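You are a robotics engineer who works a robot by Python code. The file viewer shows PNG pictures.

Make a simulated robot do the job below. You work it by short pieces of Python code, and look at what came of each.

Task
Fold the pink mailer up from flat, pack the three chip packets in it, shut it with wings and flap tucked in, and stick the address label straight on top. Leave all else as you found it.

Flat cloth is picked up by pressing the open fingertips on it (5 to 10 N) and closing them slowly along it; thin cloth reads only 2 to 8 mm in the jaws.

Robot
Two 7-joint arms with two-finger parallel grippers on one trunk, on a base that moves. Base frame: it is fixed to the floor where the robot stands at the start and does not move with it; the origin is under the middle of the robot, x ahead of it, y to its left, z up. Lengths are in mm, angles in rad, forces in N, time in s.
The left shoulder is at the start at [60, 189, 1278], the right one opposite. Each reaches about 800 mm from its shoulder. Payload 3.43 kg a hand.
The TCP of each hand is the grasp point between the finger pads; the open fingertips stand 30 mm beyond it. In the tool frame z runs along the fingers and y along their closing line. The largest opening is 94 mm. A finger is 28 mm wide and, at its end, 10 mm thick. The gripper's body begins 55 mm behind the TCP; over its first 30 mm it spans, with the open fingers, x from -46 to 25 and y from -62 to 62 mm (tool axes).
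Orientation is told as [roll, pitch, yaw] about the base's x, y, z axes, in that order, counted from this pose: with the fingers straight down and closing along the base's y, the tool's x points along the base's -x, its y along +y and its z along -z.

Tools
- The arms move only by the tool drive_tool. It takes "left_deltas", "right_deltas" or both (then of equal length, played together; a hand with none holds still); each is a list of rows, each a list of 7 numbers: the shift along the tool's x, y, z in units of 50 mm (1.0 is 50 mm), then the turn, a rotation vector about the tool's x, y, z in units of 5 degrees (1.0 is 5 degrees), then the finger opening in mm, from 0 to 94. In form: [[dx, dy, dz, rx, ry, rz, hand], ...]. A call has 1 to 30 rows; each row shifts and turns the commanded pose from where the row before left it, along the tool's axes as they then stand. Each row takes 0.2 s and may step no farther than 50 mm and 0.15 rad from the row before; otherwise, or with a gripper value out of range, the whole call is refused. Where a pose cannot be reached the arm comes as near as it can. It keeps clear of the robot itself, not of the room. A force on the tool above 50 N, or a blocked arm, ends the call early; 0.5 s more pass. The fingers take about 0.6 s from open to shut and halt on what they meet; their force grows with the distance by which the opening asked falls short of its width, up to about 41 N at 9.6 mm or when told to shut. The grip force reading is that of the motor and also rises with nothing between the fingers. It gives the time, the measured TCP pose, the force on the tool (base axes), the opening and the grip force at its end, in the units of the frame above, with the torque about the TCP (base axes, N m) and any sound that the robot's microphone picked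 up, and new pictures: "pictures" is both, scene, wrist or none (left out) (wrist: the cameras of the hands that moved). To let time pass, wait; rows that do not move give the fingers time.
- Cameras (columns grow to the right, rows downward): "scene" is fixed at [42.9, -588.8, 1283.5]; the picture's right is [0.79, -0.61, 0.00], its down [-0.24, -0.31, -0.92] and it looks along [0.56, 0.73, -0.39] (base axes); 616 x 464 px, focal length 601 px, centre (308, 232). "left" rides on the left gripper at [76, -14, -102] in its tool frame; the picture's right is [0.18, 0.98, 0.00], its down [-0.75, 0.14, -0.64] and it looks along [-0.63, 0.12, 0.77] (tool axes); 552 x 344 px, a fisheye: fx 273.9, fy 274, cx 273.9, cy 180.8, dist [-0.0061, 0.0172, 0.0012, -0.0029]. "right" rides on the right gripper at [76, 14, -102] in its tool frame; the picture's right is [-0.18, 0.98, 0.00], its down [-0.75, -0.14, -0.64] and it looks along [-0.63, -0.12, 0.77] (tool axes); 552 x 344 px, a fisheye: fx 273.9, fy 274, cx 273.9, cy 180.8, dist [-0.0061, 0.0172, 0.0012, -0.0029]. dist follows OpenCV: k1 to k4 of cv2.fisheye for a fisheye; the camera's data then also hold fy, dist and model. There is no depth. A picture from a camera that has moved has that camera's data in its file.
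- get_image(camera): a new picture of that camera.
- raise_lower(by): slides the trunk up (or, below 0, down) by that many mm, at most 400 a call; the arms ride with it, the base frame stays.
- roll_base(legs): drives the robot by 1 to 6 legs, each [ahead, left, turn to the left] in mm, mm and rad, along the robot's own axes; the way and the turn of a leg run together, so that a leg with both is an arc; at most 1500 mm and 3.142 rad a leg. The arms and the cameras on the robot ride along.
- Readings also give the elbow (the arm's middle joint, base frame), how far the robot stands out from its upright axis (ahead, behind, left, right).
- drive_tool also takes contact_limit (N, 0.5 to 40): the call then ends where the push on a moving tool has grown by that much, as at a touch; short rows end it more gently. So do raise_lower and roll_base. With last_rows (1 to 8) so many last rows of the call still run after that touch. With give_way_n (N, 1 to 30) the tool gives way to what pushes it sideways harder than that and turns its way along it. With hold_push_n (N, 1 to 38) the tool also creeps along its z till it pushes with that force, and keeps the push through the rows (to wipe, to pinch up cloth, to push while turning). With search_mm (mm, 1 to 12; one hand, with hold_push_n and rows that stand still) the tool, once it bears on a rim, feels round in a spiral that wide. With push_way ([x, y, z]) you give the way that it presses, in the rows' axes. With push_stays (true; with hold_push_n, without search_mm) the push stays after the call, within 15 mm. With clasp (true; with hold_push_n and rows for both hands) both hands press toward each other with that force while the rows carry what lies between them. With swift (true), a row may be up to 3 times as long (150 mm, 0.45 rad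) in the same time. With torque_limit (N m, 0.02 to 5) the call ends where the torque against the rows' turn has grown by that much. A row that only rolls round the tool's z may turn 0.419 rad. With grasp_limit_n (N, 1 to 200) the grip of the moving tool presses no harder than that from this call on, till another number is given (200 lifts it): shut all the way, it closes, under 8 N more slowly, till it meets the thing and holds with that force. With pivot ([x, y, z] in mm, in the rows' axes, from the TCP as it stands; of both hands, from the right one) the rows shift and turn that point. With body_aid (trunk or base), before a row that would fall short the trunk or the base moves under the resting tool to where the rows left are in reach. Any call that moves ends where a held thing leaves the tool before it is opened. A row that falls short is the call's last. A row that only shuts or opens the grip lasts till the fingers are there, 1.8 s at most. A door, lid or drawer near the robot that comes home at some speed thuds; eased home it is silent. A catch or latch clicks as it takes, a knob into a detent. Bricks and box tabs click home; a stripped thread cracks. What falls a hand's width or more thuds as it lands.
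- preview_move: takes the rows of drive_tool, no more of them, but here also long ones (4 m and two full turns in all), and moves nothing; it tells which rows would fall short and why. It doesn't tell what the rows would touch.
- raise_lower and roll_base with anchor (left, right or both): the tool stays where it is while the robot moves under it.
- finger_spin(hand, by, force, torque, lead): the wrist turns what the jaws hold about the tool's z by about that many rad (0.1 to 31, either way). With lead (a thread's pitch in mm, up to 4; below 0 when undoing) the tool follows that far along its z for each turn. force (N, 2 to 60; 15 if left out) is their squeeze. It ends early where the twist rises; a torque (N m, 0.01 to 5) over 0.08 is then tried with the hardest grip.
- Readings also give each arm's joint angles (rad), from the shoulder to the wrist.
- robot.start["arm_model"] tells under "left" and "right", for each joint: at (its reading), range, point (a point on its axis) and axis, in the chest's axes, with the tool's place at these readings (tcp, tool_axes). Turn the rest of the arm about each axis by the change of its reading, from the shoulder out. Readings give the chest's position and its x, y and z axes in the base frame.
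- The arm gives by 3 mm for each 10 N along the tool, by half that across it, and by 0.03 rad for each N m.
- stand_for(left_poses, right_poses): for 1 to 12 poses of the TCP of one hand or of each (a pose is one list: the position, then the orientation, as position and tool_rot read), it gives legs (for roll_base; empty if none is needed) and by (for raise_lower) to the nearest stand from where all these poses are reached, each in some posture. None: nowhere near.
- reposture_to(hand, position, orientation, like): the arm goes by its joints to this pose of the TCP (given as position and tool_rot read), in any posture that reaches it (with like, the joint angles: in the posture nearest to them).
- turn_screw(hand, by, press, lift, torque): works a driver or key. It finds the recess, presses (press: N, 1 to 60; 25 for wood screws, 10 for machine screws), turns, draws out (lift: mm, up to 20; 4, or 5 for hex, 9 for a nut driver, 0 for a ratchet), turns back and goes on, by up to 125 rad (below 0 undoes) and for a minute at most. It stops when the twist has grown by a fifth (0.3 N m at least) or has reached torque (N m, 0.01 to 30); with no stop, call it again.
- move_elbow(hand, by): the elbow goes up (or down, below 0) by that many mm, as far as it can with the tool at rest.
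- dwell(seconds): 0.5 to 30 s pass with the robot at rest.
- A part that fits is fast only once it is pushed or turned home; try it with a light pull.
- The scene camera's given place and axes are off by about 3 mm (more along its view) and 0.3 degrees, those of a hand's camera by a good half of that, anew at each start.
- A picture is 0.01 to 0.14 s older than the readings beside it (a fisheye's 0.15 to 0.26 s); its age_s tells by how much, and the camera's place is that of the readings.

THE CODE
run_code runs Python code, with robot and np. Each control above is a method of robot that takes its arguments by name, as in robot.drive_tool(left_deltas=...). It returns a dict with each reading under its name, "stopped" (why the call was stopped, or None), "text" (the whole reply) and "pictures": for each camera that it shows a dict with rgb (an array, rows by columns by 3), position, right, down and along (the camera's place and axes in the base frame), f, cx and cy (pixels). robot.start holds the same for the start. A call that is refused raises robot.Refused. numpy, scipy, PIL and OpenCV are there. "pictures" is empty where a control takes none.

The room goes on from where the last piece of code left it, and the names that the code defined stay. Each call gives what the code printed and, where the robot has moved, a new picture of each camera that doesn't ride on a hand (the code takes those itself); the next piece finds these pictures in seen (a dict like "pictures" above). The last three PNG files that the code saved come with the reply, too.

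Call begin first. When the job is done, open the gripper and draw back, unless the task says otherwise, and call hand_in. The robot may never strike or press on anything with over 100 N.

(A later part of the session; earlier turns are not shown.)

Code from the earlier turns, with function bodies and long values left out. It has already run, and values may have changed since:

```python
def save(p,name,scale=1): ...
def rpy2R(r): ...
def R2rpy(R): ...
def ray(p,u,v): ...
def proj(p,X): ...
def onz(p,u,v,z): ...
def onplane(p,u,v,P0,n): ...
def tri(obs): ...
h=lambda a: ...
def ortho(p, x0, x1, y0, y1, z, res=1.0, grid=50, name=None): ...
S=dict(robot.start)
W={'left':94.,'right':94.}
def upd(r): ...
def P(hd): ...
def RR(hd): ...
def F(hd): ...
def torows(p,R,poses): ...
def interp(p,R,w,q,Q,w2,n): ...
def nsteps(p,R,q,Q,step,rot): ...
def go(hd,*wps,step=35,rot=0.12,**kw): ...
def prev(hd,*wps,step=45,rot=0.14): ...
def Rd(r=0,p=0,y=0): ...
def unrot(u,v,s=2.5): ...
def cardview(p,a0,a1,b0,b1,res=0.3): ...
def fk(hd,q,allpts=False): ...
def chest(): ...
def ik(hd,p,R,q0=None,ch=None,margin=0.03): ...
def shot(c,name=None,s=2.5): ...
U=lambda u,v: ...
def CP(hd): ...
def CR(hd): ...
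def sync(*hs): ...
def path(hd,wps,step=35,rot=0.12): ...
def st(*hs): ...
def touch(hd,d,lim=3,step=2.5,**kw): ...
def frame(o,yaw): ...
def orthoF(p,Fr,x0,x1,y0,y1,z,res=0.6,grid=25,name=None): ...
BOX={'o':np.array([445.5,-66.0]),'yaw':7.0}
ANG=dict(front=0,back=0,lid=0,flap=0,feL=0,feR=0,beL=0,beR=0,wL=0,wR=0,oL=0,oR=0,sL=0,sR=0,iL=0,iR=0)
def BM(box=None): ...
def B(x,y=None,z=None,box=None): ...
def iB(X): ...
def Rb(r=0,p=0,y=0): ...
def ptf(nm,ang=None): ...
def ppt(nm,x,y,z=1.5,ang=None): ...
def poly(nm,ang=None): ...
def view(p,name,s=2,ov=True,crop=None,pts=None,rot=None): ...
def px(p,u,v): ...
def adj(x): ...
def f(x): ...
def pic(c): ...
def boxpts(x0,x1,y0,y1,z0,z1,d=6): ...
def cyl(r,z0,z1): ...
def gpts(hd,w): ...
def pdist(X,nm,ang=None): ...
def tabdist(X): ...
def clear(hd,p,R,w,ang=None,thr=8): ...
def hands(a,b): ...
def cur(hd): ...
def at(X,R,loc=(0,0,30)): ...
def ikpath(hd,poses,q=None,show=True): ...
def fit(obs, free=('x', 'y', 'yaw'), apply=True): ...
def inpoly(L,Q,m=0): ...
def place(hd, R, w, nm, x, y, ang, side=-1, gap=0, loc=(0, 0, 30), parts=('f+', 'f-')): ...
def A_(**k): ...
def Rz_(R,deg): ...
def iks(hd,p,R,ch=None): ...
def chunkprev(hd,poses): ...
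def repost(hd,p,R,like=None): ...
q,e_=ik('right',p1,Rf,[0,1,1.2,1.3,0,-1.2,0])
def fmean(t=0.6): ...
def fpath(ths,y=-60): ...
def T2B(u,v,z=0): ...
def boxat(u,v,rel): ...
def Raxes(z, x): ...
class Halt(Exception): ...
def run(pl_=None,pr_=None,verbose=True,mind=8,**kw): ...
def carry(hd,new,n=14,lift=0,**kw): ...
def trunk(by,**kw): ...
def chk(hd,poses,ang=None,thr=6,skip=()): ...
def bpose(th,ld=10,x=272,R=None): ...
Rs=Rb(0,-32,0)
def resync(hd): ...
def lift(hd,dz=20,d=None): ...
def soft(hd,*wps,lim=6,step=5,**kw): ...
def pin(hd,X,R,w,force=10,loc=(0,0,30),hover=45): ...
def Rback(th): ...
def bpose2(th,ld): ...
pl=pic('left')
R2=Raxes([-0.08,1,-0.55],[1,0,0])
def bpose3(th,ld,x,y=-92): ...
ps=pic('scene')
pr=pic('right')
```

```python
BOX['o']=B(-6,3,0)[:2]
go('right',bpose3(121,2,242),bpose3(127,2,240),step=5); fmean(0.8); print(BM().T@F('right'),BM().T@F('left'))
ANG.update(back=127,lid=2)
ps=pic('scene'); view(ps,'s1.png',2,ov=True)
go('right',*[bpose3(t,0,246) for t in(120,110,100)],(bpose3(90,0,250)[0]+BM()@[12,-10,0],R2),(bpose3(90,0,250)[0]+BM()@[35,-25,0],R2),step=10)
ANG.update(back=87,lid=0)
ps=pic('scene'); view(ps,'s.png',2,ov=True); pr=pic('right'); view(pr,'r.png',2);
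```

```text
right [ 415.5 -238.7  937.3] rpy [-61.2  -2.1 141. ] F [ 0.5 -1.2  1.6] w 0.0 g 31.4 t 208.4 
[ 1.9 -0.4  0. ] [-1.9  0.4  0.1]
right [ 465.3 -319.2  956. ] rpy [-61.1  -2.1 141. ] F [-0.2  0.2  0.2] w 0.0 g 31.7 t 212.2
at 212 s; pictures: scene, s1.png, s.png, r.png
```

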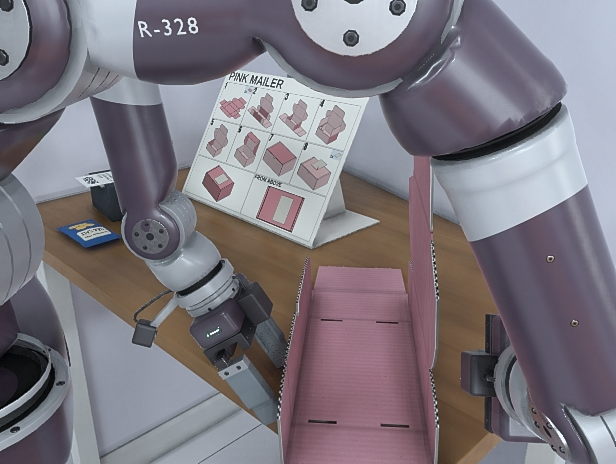

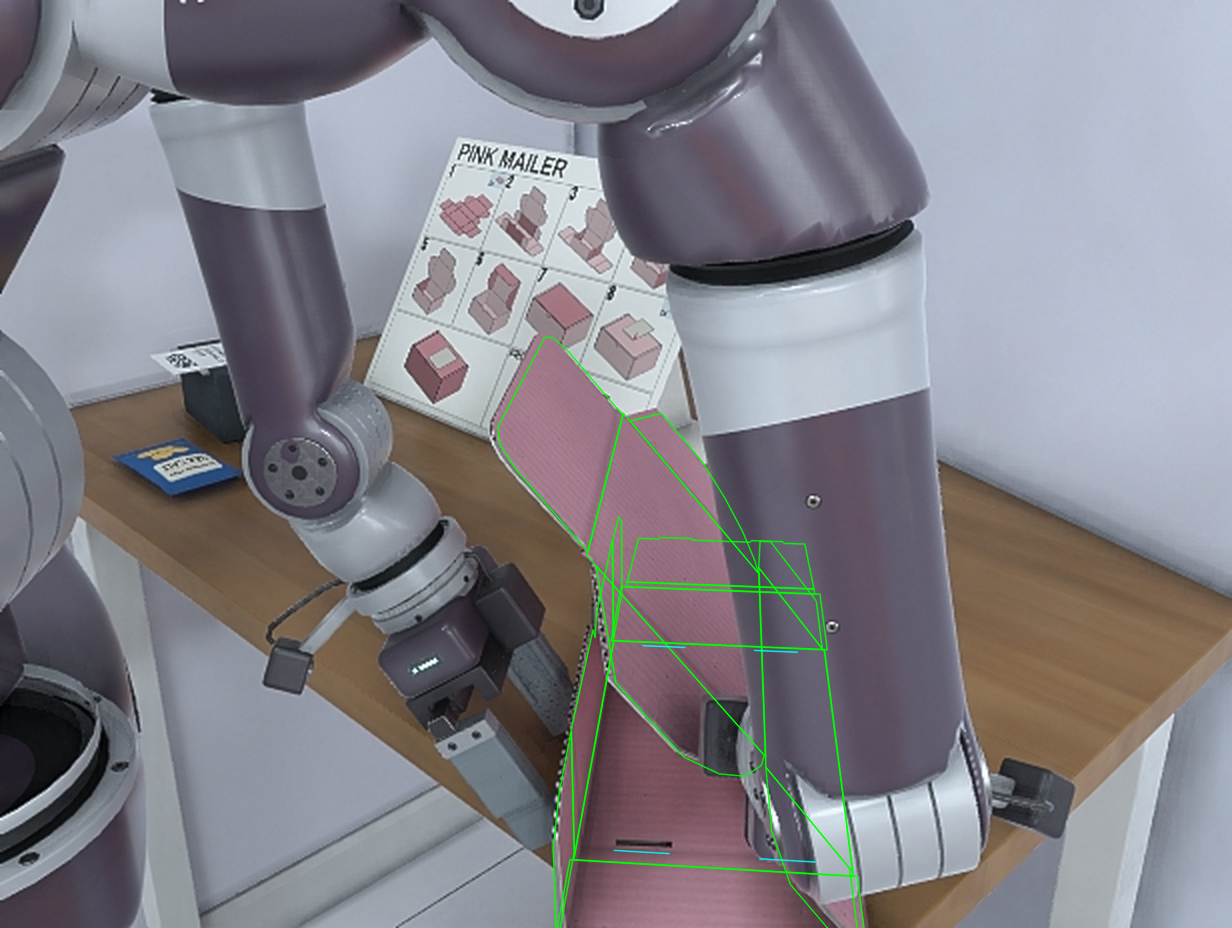

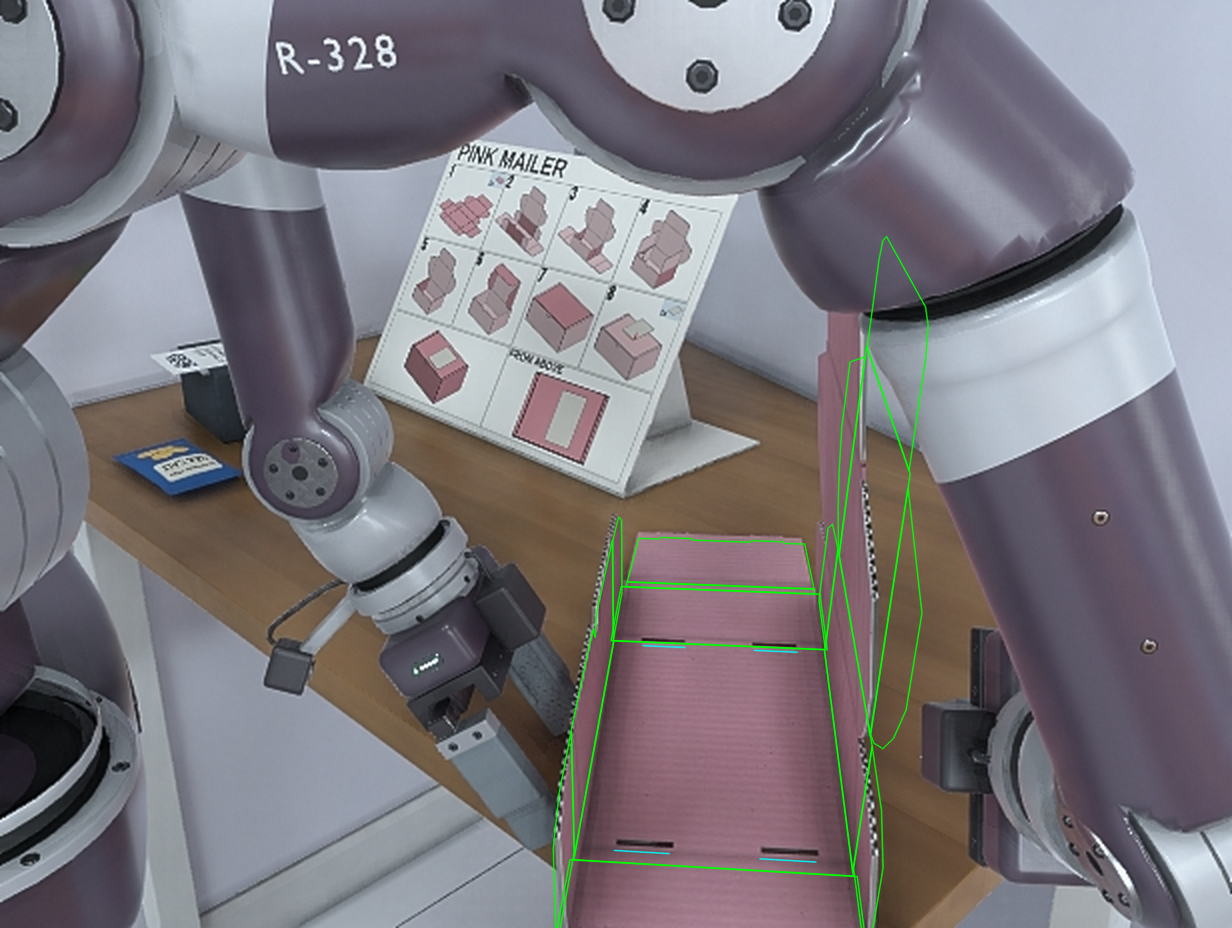

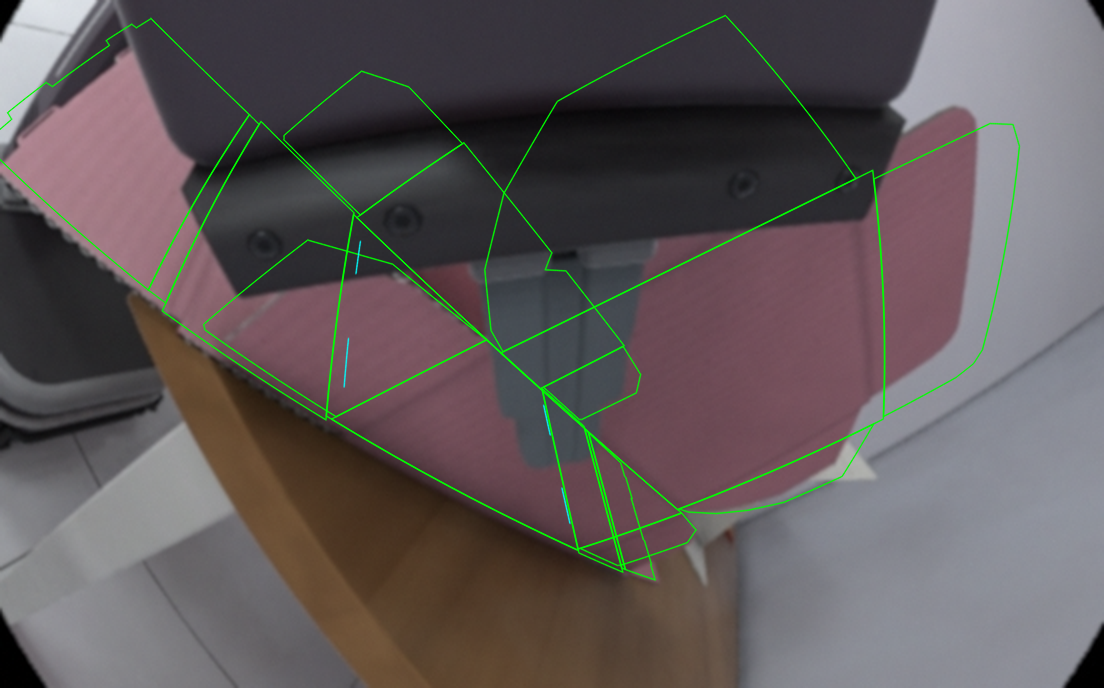

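```python
fit([(ps,644,845,'base',36,-106.5,3),(ps,789,852,'base',114,-106.5,3),(ps,663,641,'base',36,106.5,3),(ps,774,646,'base',114,106.5,3)])
fit([(ps,876,597,'wR',292,-174),(ps,866,483,'wR',340,-174),(ps,820,354,'wL',340,174),(ps,822,522,'beL',225,157)],('back','lid'))
Rp=Raxes([0.2,1,-1.0],[1,0,0])
wp=[(at(B(200,-215,130),R2),R2),(at(B(170,-260,170),Rp),Rp)]
pp=path('right',wp,25); chk('right',pp,thr=10); run(None,pp)
Rl=Rb(0,0,-90)
wp=[(CP('left')+BM()@[-12,0,10],None),(at(B(-25,-30,115),Rs),Rs),(at(B(0,45,110),Rl),Rl,40)]
pp=path('left',wp,25); chk('left',pp,thr=8); run(pp)
trunk(130,anchor='both')
ps=pic('scene'); view(ps,'s.png',2,ov=True); pl=pic('left'); view(pl,'l.png',2);
```

```text
fit [418.2 -75.9] -42.0 {} res [0.3 0.1 0.5 0.1]
fit [418.2 -75.9] -42.0 {'back': 92.0, 'lid': 1.4} res [44.8 51.2  2.8  2.4]
right rows 7 near: []
right [ 353.4 -395.3 1026.4] rpy [-45.3   6.  132. ] F [ 0.6 -0.8 -0.1] w 0.0 g 32.1 t 214.0 
left rows 19 near: []
  >> left hand out of reach, approached as far as the arm can: row 15 (row 15: joint 5 at its end (1 is at the shoulder); short by 3.0 mm and 0.052 rad)
left [424.3 -52.5 978.8] rpy [   5.4   -9.7 -105. ] F [-0.1  0.3  0.5] w 56.7 g 0.0 t 217.4 
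left [424.3 -52.5 978.8] rpy [   5.4   -9.7 -105. ] F [-0.1  0.3  0.5] w 56.7 g 0.0 t 217.4 
right [ 353.2 -395.4 1026.1] rpy [-45.3   5.8 132.2] F [ 0.4  0.1 -0.1] w 0.0 g 31.9 t 217.4 
Traceback (most recent call last):
  File "code52", line 9, in <module>
    pp=path('left',wp,25); chk('left',pp,thr=8); run(pp)
                                                 ~~~^^^^
  File "code37", line 12, in run
    st(); raise Halt('move ended early: '+str(r['stopped']))
          ^^^^^^^^^^^^^^^^^^^^^^^^^^^^^^^^^^^^^^^^^^^^^^^^^^
Halt: move ended early: None
at 217 s; pictures: scene
```

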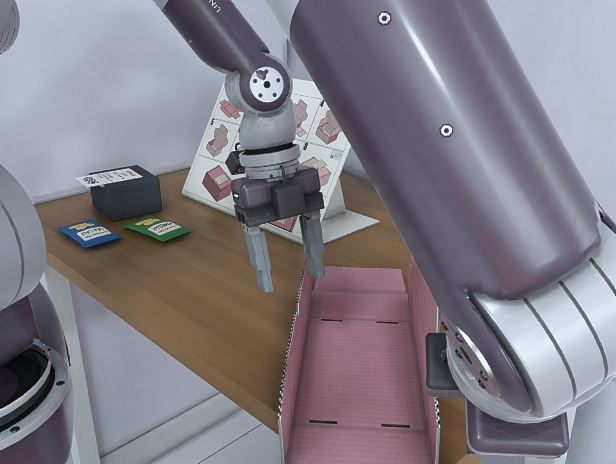

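```python
print(S['left_joint angles'])
def jpath(hd,q1,n=16):
    c,C=chest(); q0=np.array(S[hd+'_joint angles']); out=[]
    for t in np.linspace(0,1,n):
        p,R=fk(hd,q0+t*(np.array(q1)-q0)); out.append((C@p+c,C@R,W[hd]))
    return out
go('left',(CP('left')+[0,0,50],None))
trunk(130,anchor='right')
print(S['left_joint angles'])
Rv=Rd(0,0,-100); pv=np.array([380,60,1120.])
q,e_=ik('left',pv,Rv,[-0.4,0.5,0.5,1.7,0,0.4,-1.3]); print(np.round(q,2).tolist(),e_)
jp=jpath('left',q); chk('left',jp,thr=30); print(np.array([p[0] for p in jp[::3]]))
```

```text
[-0.52, 0.754, -0.246, 1.993, -2.857, -0.518, 1.597]
  >> left hand out of reach, approached as far as the arm can: row 1 (row 1: joint 5 at its end (1 is at the shoulder); short by 16.0 mm and 0.0 rad)
left [424.4 -50.9 987.6] rpy [   5.7   -9.9 -104.6] F [-0.1 -0.2  0.1] w 46.0 g 0.7 t 218.1 
left [424.4 -50.9 987.6] rpy [   5.7   -9.9 -104.6] F [-0.1 -0.2  0.1] w 46.0 g 0.7 t 218.1 
right [ 353.5 -395.5 1026. ] rpy [-45.3   5.7 132.2] F [-0.4  0.5 -0.5] w 0.0 g 31.3 t 218.1 
Traceback (most recent call last):
  File "code53", line 8, in <module>
    go('left',(CP('left')+[0,0,50],None))
    ~~^^^^^^^^^^^^^^^^^^^^^^^^^^^^^^^^^^^
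  File "code4", line 52, in go
    return run(ps_ if hd=='left' else None, ps_ if hd=='right' else None,**kw)
  File "code37", line 12, in run
    st(); raise Halt('move ended early: '+str(r['stopped']))
          ^^^^^^^^^^^^^^^^^^^^^^^^^^^^^^^^^^^^^^^^^^^^^^^^^^
Halt: move ended early: None
at 218 s; pictures: scene
```

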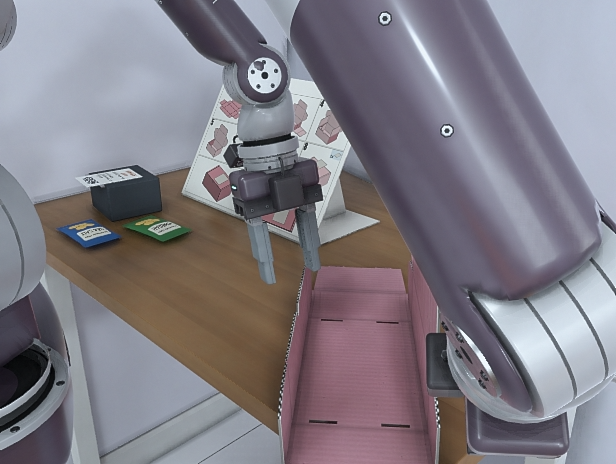

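```python
trunk(130,anchor='right')
print(S['left_joint angles'])
Rv=Rd(0,0,-100); pv=np.array([380,60,1100.])
q,e_=ik('left',pv,Rv,[-0.4,0.5,0.5,1.7,0,0.4,-1.3]); print(np.round(q,2).tolist(),e_)
jp=jpath('left',q); chk('left',jp,thr=30); print(np.array([p[0] for p in jp[::3]]))
```

```text
[1.6, -2.0, 1270.6] None
left [ 423.   -52.1 1116.9] rpy [   5.8   -9.9 -104.6] F [ 0.2 -0.3 -0.9] w 39.8 g 0.1 t 220.7 
right [ 354.3 -395.8 1026.8] rpy [-45.3   5.7 132.2] F [ 0.2 -0.5 -0.5] w 0.0 g 32.0 t 220.7 
[-0.518, 0.73, -0.241, 1.997, -2.864, -0.529, 1.613]
[-0.37, 0.27, 0.46, 1.87, 0.0, 0.54, -1.37] 0.00015547583222053825
left rows 16 near: []
[[ 422.2  -52.6 1118.8]
 [ 457.2  -79.3 1137.2]
 [ 496.3  -53.2 1148.6]
 [ 500.7    6.  1139.8]
 [ 455.4   56.  1116.9]
 [ 380.    60.  1100. ]]
at 221 s; pictures: scene
```

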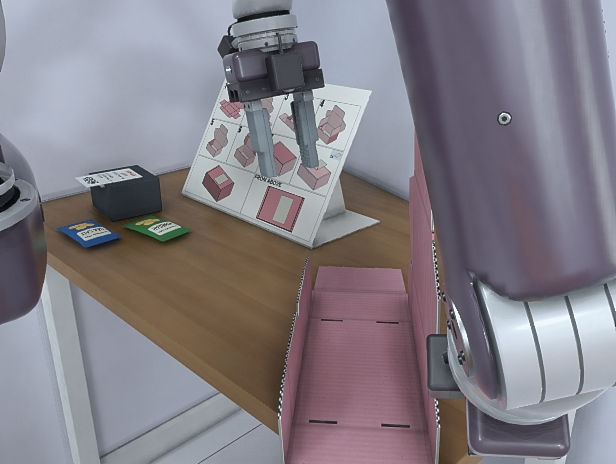

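```python
repost('left',pv,Rv,q)
_run2=run
def run(pl_=None,pr_=None,verbose=True,mind=8,pre=True,**kw):
    if pre:
        d={k:list(v)[:30] for k,v in(('left',pl_),('right',pr_)) if v}; n=max(len(v) for v in d.values())
        for k in d: d[k]+=[d[k][-1]]*(n-len(d[k]))
        t=robot.preview_move(**{k+'_deltas':torows(CP(k),CR(k),v) for k,v in d.items()})['text']
        if 'every row is in reach' not in t: raise Halt('preview: '+t)
    return _run2(pl_,pr_,verbose,mind,**kw)
Rl=Rb(0,0,-90)
go('left',(at(B(0,45,115),Rl),Rl,40)); sync('left')
soft('left',(at(B(0,45,40),Rl),Rl,40),step=8)
ps=pic('scene'); view(ps,'s.png',2,ov=True); pl=pic('left'); view(pl,'l.png',2);
```

```text
left [ 379.7   59.8 1099. ] rpy [  0.    0.1 -99.9] F [-0.5  0.   0.6] w 39.8 g 0.1 t 224.0 
[-0.382, 0.365, 0.216, 2.012, -0.002, 0.546, -1.36]
left [448.3 -41.4 983.2] rpy [  -0.1    0.2 -131.8] F [-0.1  0.2  0.6] w 39.8 g 0.0 t 225.5 
left [448.3 -44.5 908.8] rpy [  -0.1   -0.3 -132.2] F [-0.2  0.1 -0.1] w 39.8 g 0.0 t 228.9
at 229 s; pictures: scene, s.png, l.png
```

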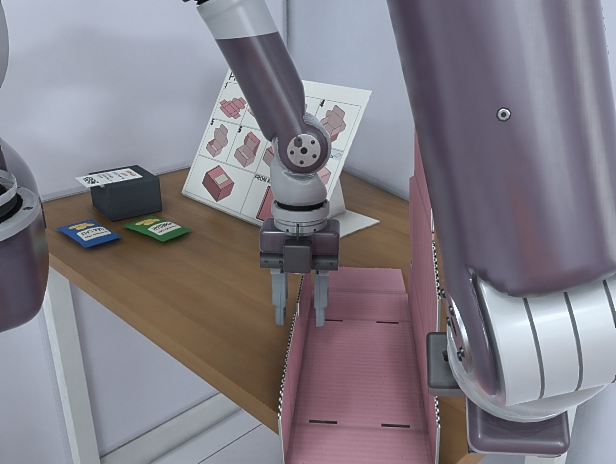

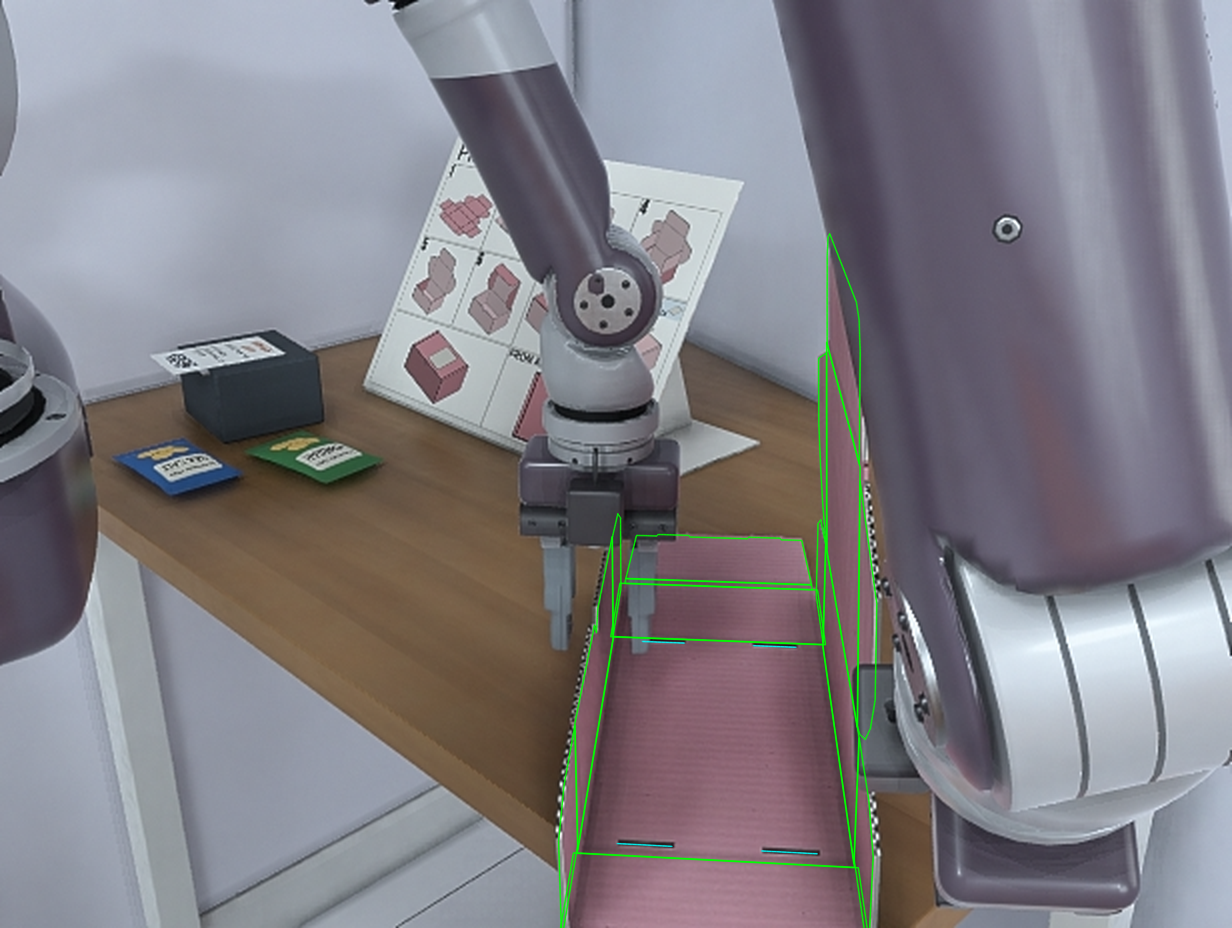

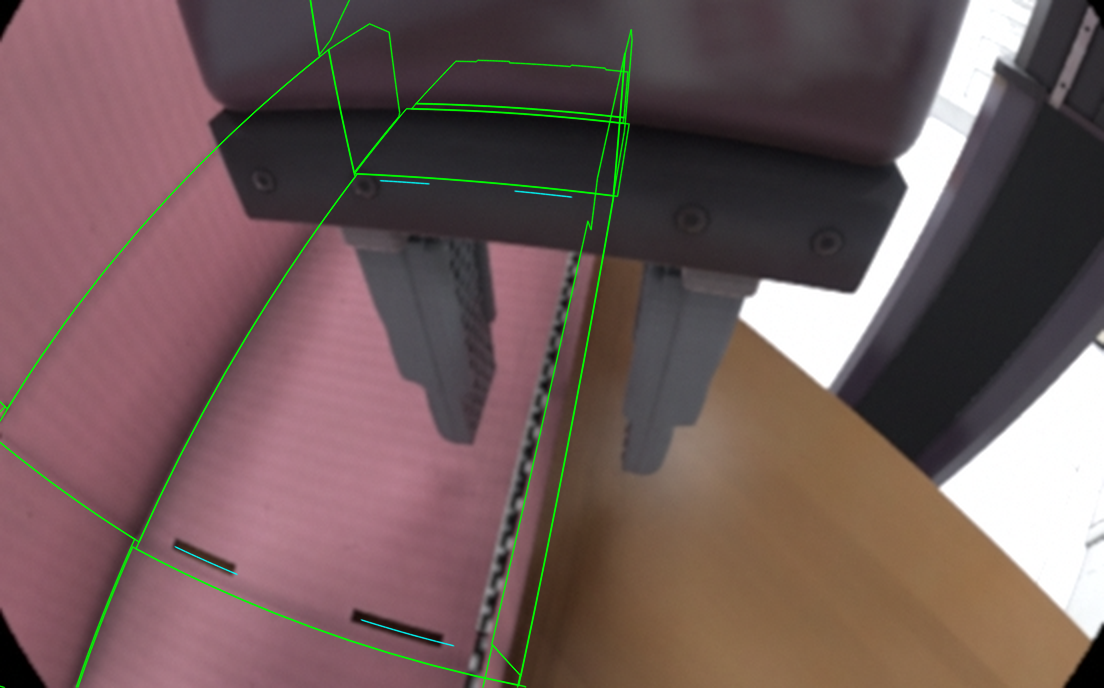

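```python
go('left',(None,None,0),grasp_limit_n=15)
NEW=boxat(46,325,0); print(NEW)
carry('left',NEW,22)
go('left',(None,None,40)); go('left',(CP('left')+[0,0,130],None,94))
ps=pic('scene'); view(ps,'s.png',2,ov=True); pl=pic('left'); view(pl,'l.png',2);
```

```text
left [448.3 -44.3 909.1] rpy [   0.2   -0.2 -132.2] F [ 0.7 -0.2  2.4] w 7.4 g 32.3 t 231.5 
{'o': array([298.6,   5.6]), 'yaw': 7.0}
left [293.8  47.8 909.5] rpy [  0.1  -0.2 -82.9] F [-0.1 -0.5  0.1] w 6.9 g 31.7 t 236.4 
left [293.4  47.9 909.1] rpy [  0.1  -0.1 -82.9] F [-0.4  0.2  0.3] w 39.9 g 0.1 t 236.9 
left [ 292.8   49.5 1038. ] rpy [ -0.1   0.  -83. ] F [-1.  -1.   0.1] w 93.8 g 0.2 t 238.7
at 239 s; pictures: scene, s.png, l.png
```

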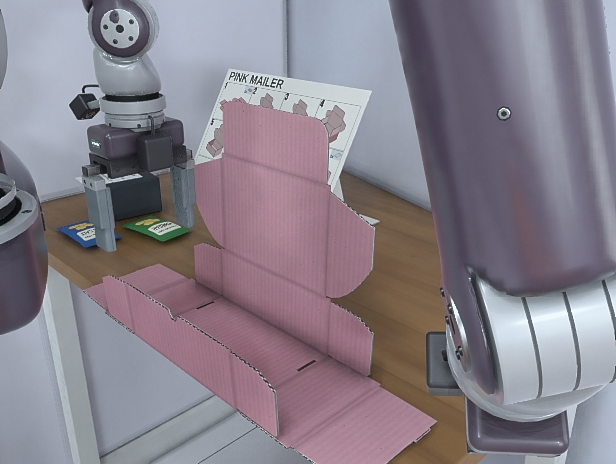

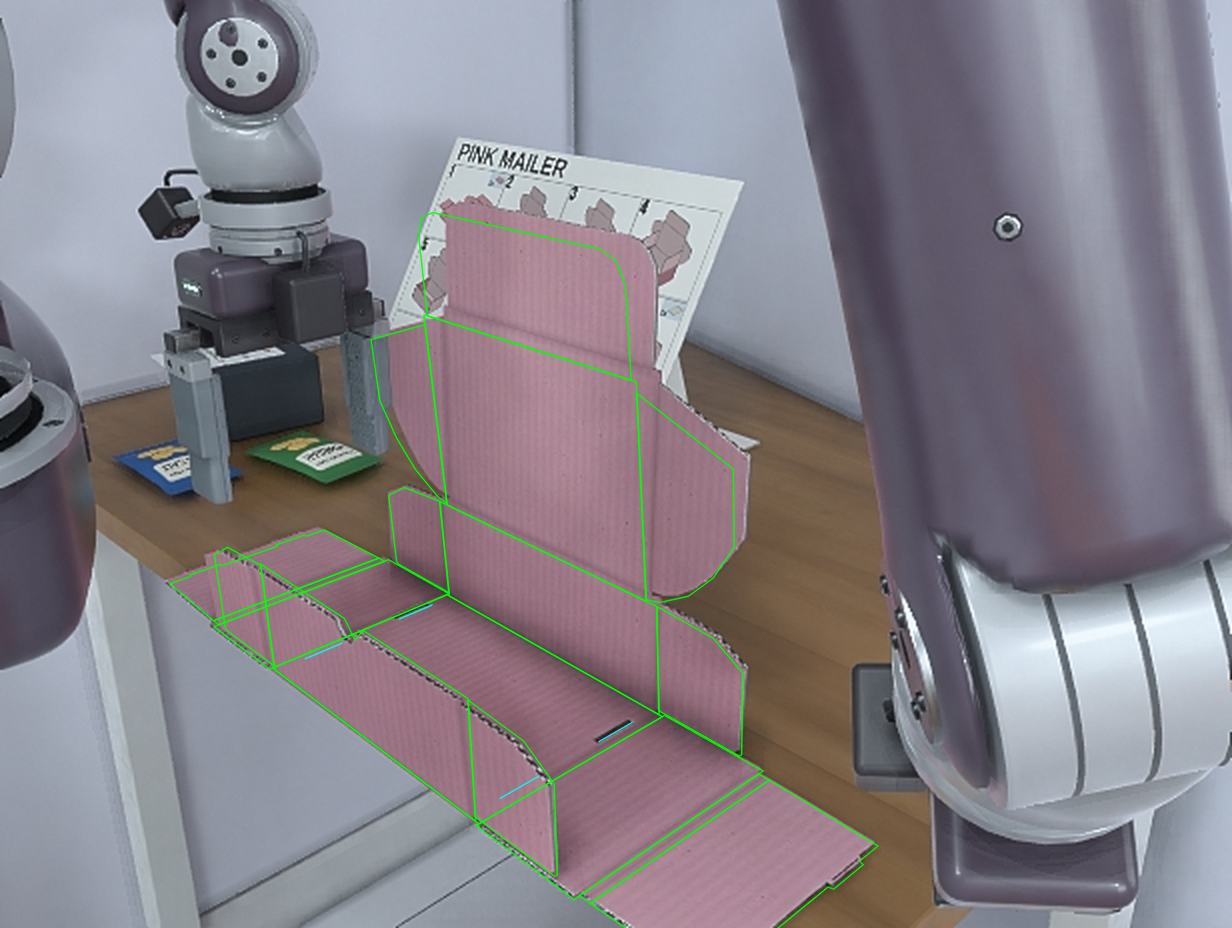

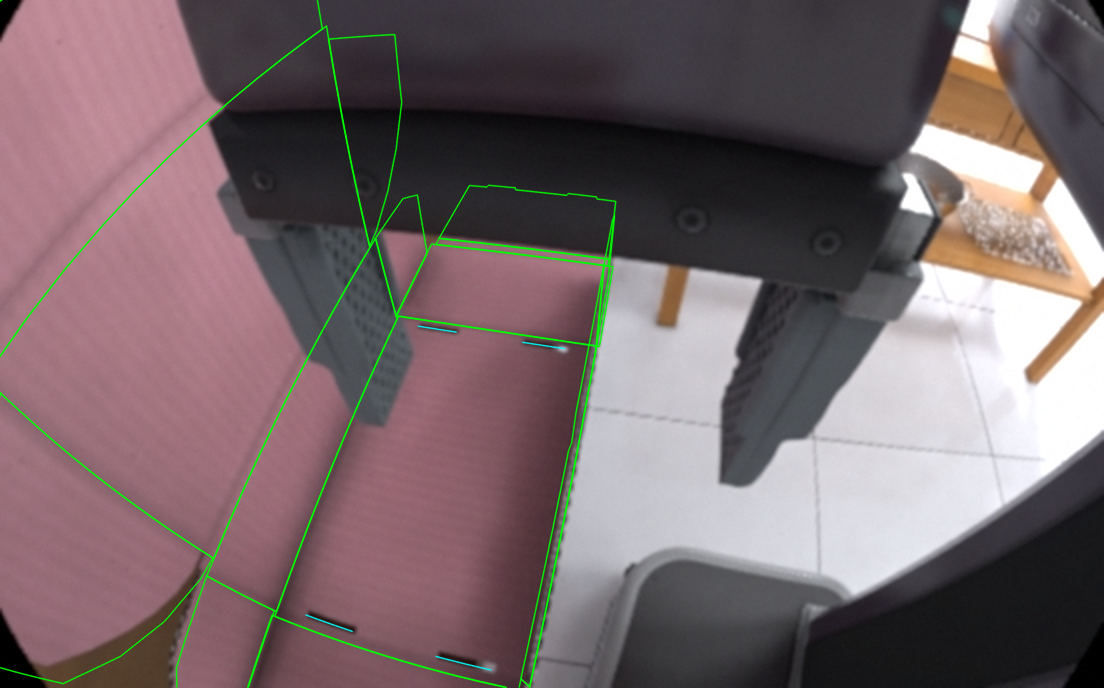

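```python
fit([(ps,614,731,'base',114,-106.5,3),(ps,415,610,'base',114,106.5,3),(ps,877,846,'iR',143,-281,3),(ps,320,528,'iL',143,281,3),(pl,330,622,'base',114,106.5,3),(pl,466,661,'base',36,106.5,3),(pl,438,328,'base',114,-106.5,3),(pl,545,345,'base',36,-106.5,3)])
fit([(ps,749,455,'wR',340,-174),(ps,747,666,'beR',211,-180),(ps,660,370,'lid',373,-102),(ps,655,603,'back',228,-111),(ps,552,781,'feR',-63,-180),(ps,207,557,'feL',-63,180),(ps,469,700,'front',-81,-111),(ps,388,494,'beL',211,180)],('back','lid','front','feL','feR','wR'))
print(S['right_joint angles'])
```

```text
fit [297.4   4.9] 7.1 {} res [0.8 1.9 1.  1.5 0.7 1.  0.4 0.3]
fit [297.4   4.9] 7.1 {'back': 89.7, 'lid': -3.4, 'front': 90.8, 'feL': -3.9, 'feR': -0.5, 'wR': 1.3} res [3.4 3.5 2.1 2.7 1.8 0.1 0.9 1.1]
[1.03, 0.456, 0.796, 1.606, -1.922, -0.859, -1.337]
at 239 s; pictures: none, as the robot has not moved
```

```python
ANG.update(wR=0,feR=0,lid=-2)
HD={1:'left',-1:'right'}; CC={1:'L',-1:'R'}
def Rside(s,phi,psi):   # leans outward by phi, toward the robot by psi; camera toward the robot
    return Raxes([np.tan(np.radians(psi)),-s*np.tan(np.radians(phi)),-1],[-1,0,0])
def earpose(s,which,e,gap=0,rad=52,h=24):
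    nm=which+'e'+CC[s]
    if which=='f': R=Rside(s,32,0); x=-h
    else:
        k=np.clip((e-25)/45,0,1); R=Rside(s,50-14*k,20*k); x=148+h
    return (place(HD[s],R,0,nm,x,s*(111+rad),A_(**{nm:e}),gap=gap),R,0)
Rl=Rb(0,0,0); PIN=(at(B(70,48,3),Rl),Rl,94)
print(clear('left',*PIN,thr=15))
for wh in 'fb':
    pp=[]
    for e in(0,20,40,60,80,100,120,135,145):
        p=earpose(-1,wh,e); pp.append(p); nm=wh+'eR'
        print(wh,e,iB(p[0]+p[1][:,2]*30),[c for c in clear('right',*p,A_(**{nm:e,'feR':e if wh=='f' else 93}),9) if not(c.startswith('f') and nm in c)],hands(PIN,p))
    ikpath('right',pp)
```

```text
['f+/table 3', 'f+/base -0', 'f+/oL 8', 'f-/table 3', 'f-/base -0']
f 0 [ -15.2 -163.    25.7] [] 143
f 20 [   1.7 -165.8   25.5] [] 145
f 40 [  20.3 -162.2   25.2] [] 141
f 60 [  37.5 -150.7   25. ] [] 129
f 80 [  49.4 -132.1   24.8] [] 111
f 100 [  53.7 -114.1   24.7] [] 93
f 120 [ 53.3 -98.8  24.7] [] 77
f 135 [ 49.4 -86.6  24.8] [] 65
f 145 [ 44.8 -78.7  24.9] [] 57
right worst 0.0 last q [-0.0, 1.05, 0.34, 1.85, -1.53, -0.55, 1.38]
b 0 [ 163.8 -163.    25.4] [] 156
b 20 [ 146.2 -165.6   25.5] [] 154
b 40 [ 127.9 -161.9   25.6] [] 144
b 60 [ 111.5 -151.5   25.7] [] 130
b 80 [  99.4 -133.9   25.8] [] 111
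b 100 [  95.3 -111.3   25.8] ['f+/feR 5'] 88
b 120 [ 96.5 -96.4  25.8] ['f+/feR 1', 'f-/feR 5'] 73
b 135 [100.7 -84.9  25.8] ['f+/feR 2', 'f-/feR 3'] 62
b 145 [105.4 -77.4  25.8] ['f+/feR 5', 'f-/feR 5'] 55
right worst 0.0 last q [0.02, 0.82, 0.87, 1.46, -1.25, -0.68, 1.19]
at 239 s; pictures: none, as the robot has not moved
```

```python
for e in(0,40,60,80,100,120,140):
    p=earpose(-1,'b',e); print(e,[c for c in clear('right',*p,A_(beR=e),9) if not(c.startswith('f') and 'beR' in c)])
pp=path('left',[(at(B(55,48,130),Rl),Rl,94),(at(B(70,48,60),Rl),Rl,94)],25); chk('left',pp,thr=10); run(pp)
pin('left',B(70,48,3),Rl,94,14,hover=25)
p0=earpose(-1,'b',0,gap=10)
wp=[(p0[0]+BM()@[0,-90,110],p0[1]),(p0[0]+BM()@[0,-45,25],p0[1])]
pp=path('right',wp,25); chk('right',pp,thr=10); run(None,pp); sync('right')
soft('right',p0,step=8)
print(S['right_joint angles'])
ps=pic('scene'); view(ps,'s.png',2,ov=True); pr=pic('right'); view(pr,'r.png',2);
```

```text
0 []
40 []
60 []
80 []
100 []
120 []
140 []
left rows 17 near: []
left [360.3  61.3 928.6] rpy [0.1 0.  7.2] F [0.4 0.2 0.6] w 93.8 g 0.0 t 242.6 
  >> left hand out of reach, approached as far as the arm can: row 1 (row 1: the arm can't take that pose from this posture; short by 0.0 mm and 0.0 rad)
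left [361.2  62.2 873.7] rpy [ 0.1 -0.1  7.1] F [-0.1 -0.4  0.4] w 93.8 g 0.1 t 246.0 
left [361.2  62.2 873.7] rpy [ 0.1 -0.1  7.1] F [-0.1 -0.4  0.4] w 93.8 g 0.1 t 246.0 
right [ 354.2 -394.8 1027.6] rpy [-45.3   5.8 132.2] F [1.4 0.1 0.2] w 0.0 g 31.6 t 246.0 
Traceback (most recent call last):
  File "code48", line 13, in pin
    go(hd,(None,None),(None,None),(None,None),hold_push_n=force,push_stays=True,push_way=[float(x) for x in d])
    ~~^^^^^^^^^^^^^^^^^^^^^^^^^^^^^^^^^^^^^^^^^^^^^^^^^^^^^^^^^^^^^^^^^^^^^^^^^^^^^^^^^^^^^^^^^^^^^^^^^^^^^^^^^
  File "code4", line 52, in go
    return run(ps_ if hd=='left' else None, ps_ if hd=='right' else None,**kw)
  File "code55", line 10, in run
    return _run2(pl_,pr_,verbose,mind,**kw)
  File "code37", line 12, in run
    st(); raise Halt('move ended early: '+str(r['stopped']))
          ^^^^^^^^^^^^^^^^^^^^^^^^^^^^^^^^^^^^^^^^^^^^^^^^^^
Halt: move ended early: None
at 246 s; pictures: scene
```

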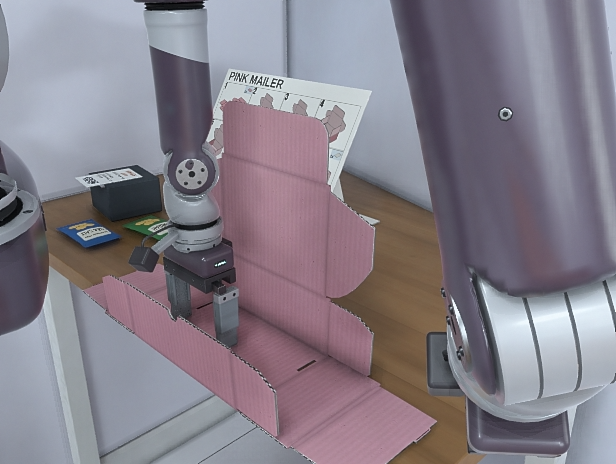

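```python
print(S['left_joint angles'],S['left_elbow'])
lift('left',15)
def elbow(hd,by):
    r=upd(robot.move_elbow(hand=hd,by=by)); sync(hd); print(S[hd+'_joint angles'],S[hd+'_elbow'],r['stopped']); st(hd)
elbow('left',-60)
```

```text
[-0.398, 0.885, 0.562, 1.672, -0.045, 0.021, 0.569] [321.3, 78.6, 1349.2]
[-0.393, 0.688, 0.737, 1.613, 0.065, 0.103, 0.454] [305.2, 89.7, 1358.3] None
left [361.8  61.7 886.8] rpy [-0.3  0.2  7.1] F [0.2 0.6 0.6] w 93.8 g 0.0 t 248.2
at 248 s; pictures: scene
```

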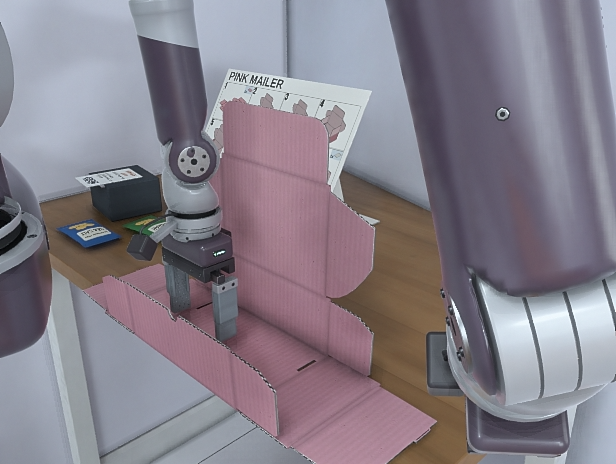

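```python
def roll(legs,**kw):
    r=upd(robot.roll_base(legs=legs,**kw)); sync(); print(S['robot x, y, heading'],S['chest position'],r['stopped']); st(); return r
roll([[-70,0,0]],anchor='both')
print(S['left_joint angles'])
pin('left',B(70,48,3),Rl,94,14,hover=20)
p0=earpose(-1,'b',0,gap=10)
wp=[(p0[0]+BM()@[0,-90,110],p0[1]),(p0[0]+BM()@[0,-45,25],p0[1])]
pp=path('right',wp,25); chk('right',pp,thr=10); run(None,pp); sync('right')
soft('right',p0,step=8)
print(S['right_joint angles'])
ps=pic('scene'); view(ps,'s.png',2,ov=True); pr=pic('right'); view(pr,'r.png',2);
```

```text
[-70.7, -1.7, -0.001] [-67.4, -3.0, 1246.7] None
left [361.9  61.8 888.2] rpy [-0.3  0.3  7.1] F [0.4 0.  0.4] w 93.8 g 0.1 t 250.4 
right [ 354.3 -394.7 1027.5] rpy [-45.1   5.7 132.2] F [ 0.3  0.5 -0.1] w 0.0 g 31.8 t 250.4 
[-0.325, 0.826, 0.607, 1.41, 0.023, 0.298, 0.426]
left [360.7  60.7 871.9] rpy [-0.1 -0.2  7.1] F [-1.9  1.1 16.1] w 93.7 g 0.1 t 253.5 
right rows 26 near: []
right [ 497.3 -202.9  908.4] rpy [50.2  0.1  7.2] F [ 0.3 -0.2  0. ] w 0.0 g 31.2 t 259.2 
right [ 492.6 -157.6  883.9] rpy [49.9 -0.3  7.4] F [ 0.6 -0.2  0.5] w 0.0 g 32.1 t 261.6 
[0.234, 1.73, -0.054, 0.627, -2.313, -1.337, 2.363]
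at 262 s; pictures: scene, s.png, r.png
```

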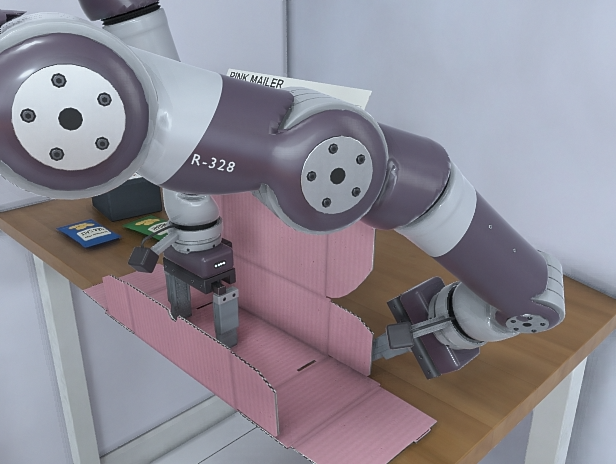

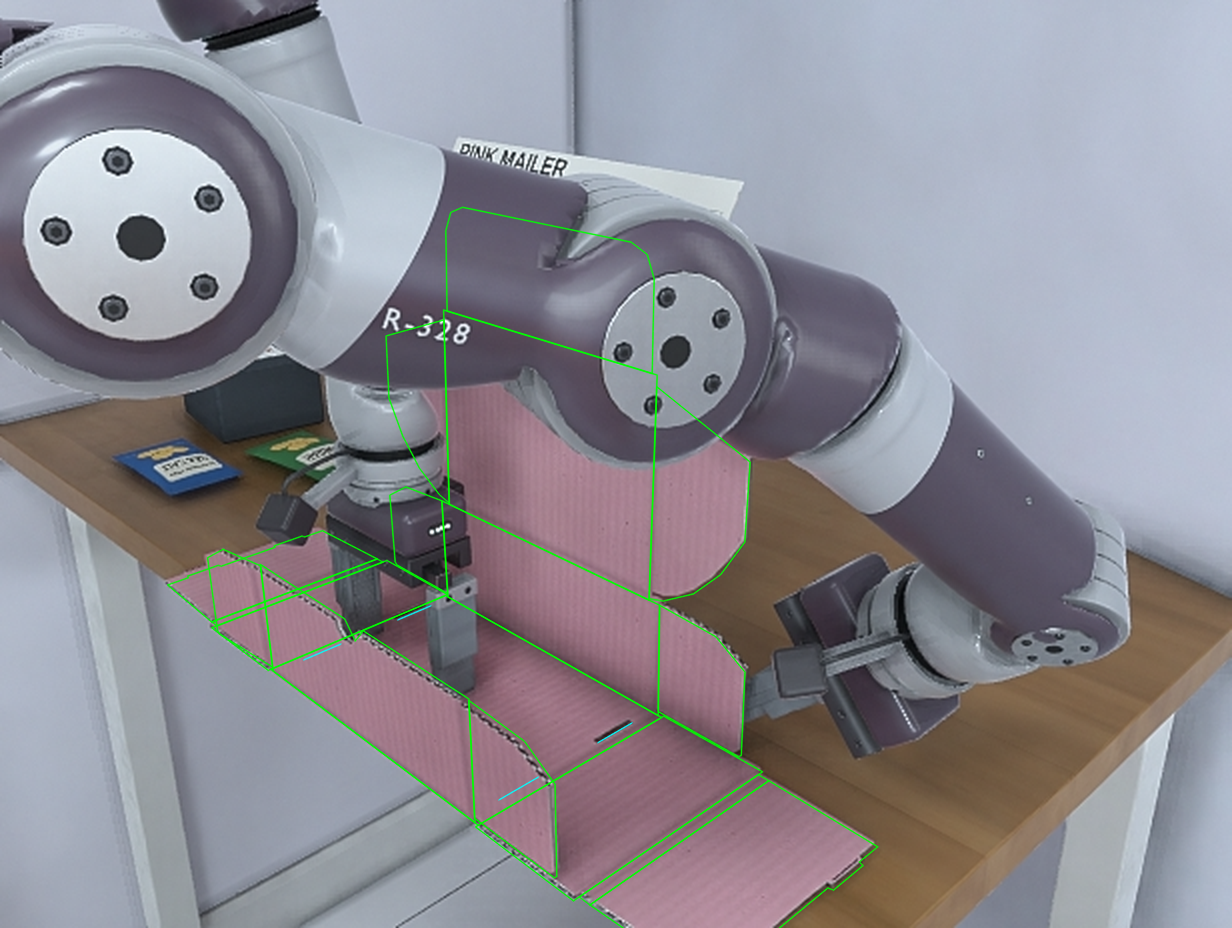

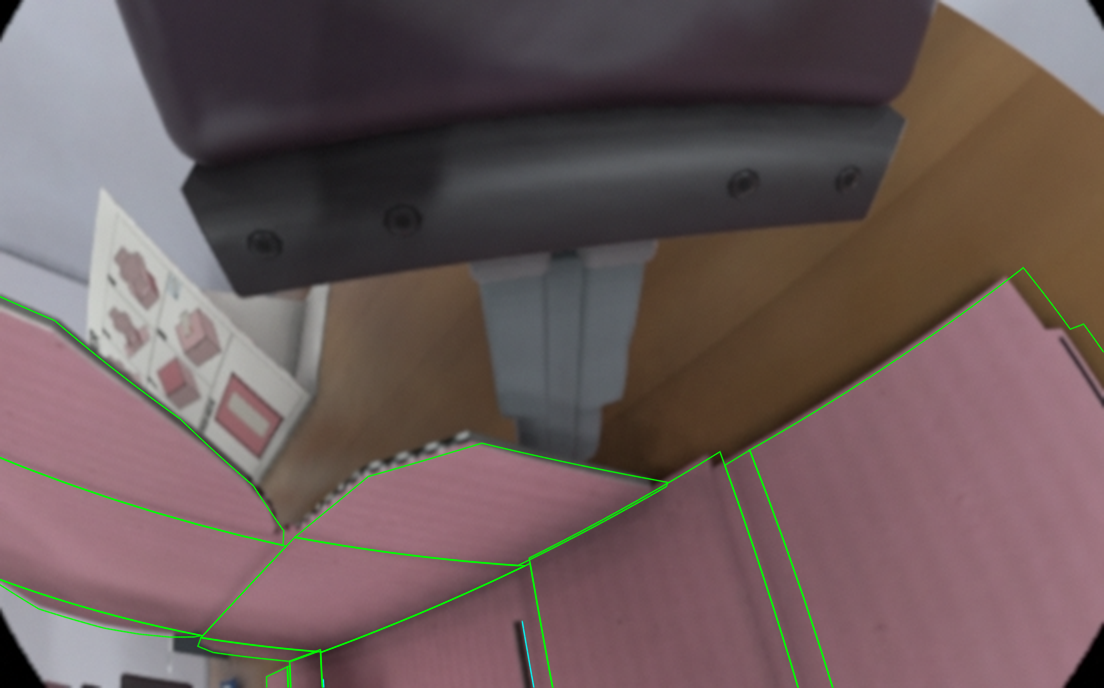

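```python
def earfold(s,wh,e1,e0=0,**k):
    hd=HD[s]
    for seg in np.array_split(np.linspace(e0,e1,int((e1-e0)/12)+2),3):
        go(hd,*[earpose(s,wh,e,**k) for e in seg],step=8,rot=0.08,verbose=False); print(round(seg[-1]),BM().T@F(hd))
        if np.linalg.norm(F(hd))>7: raise Halt('force')
earfold(-1,'b',130)
ANG['beR']=130
ps=pic('scene'); view(ps,'s1.png',2,ov=True,crop=(80,200,500,464))
go('right',*[earpose(-1,'b',e) for e in(118,105,92,80,70)],step=10)
go('right',(CP('right')+BM()@[-10,-45,35],None))
ANG['beR']=90
ps=pic('scene'); view(ps,'s.png',2,ov=True,crop=(80,200,500,464)); pr=pic('right'); view(pr,'r.png',2);
```

```text
35 [ 2.9 -1.7  0.9]
83 [ 0.6 -2.2  0.5]
130 [ 0.3 -1.9 -0.7]
right [ 414.5 -141.3  888.4] rpy [ 37.  -13.3  -2.7] F [ 1.4 -0.7  0.2] w 0.0 g 31.5 t 269.6 
right [ 408.9 -186.1  923.9] rpy [ 37.  -13.3  -2.7] F [ 0.  -0.8 -0.4] w 0.0 g 31.7 t 270.6
at 271 s; pictures: scene, s1.png, s.png, r.png
```

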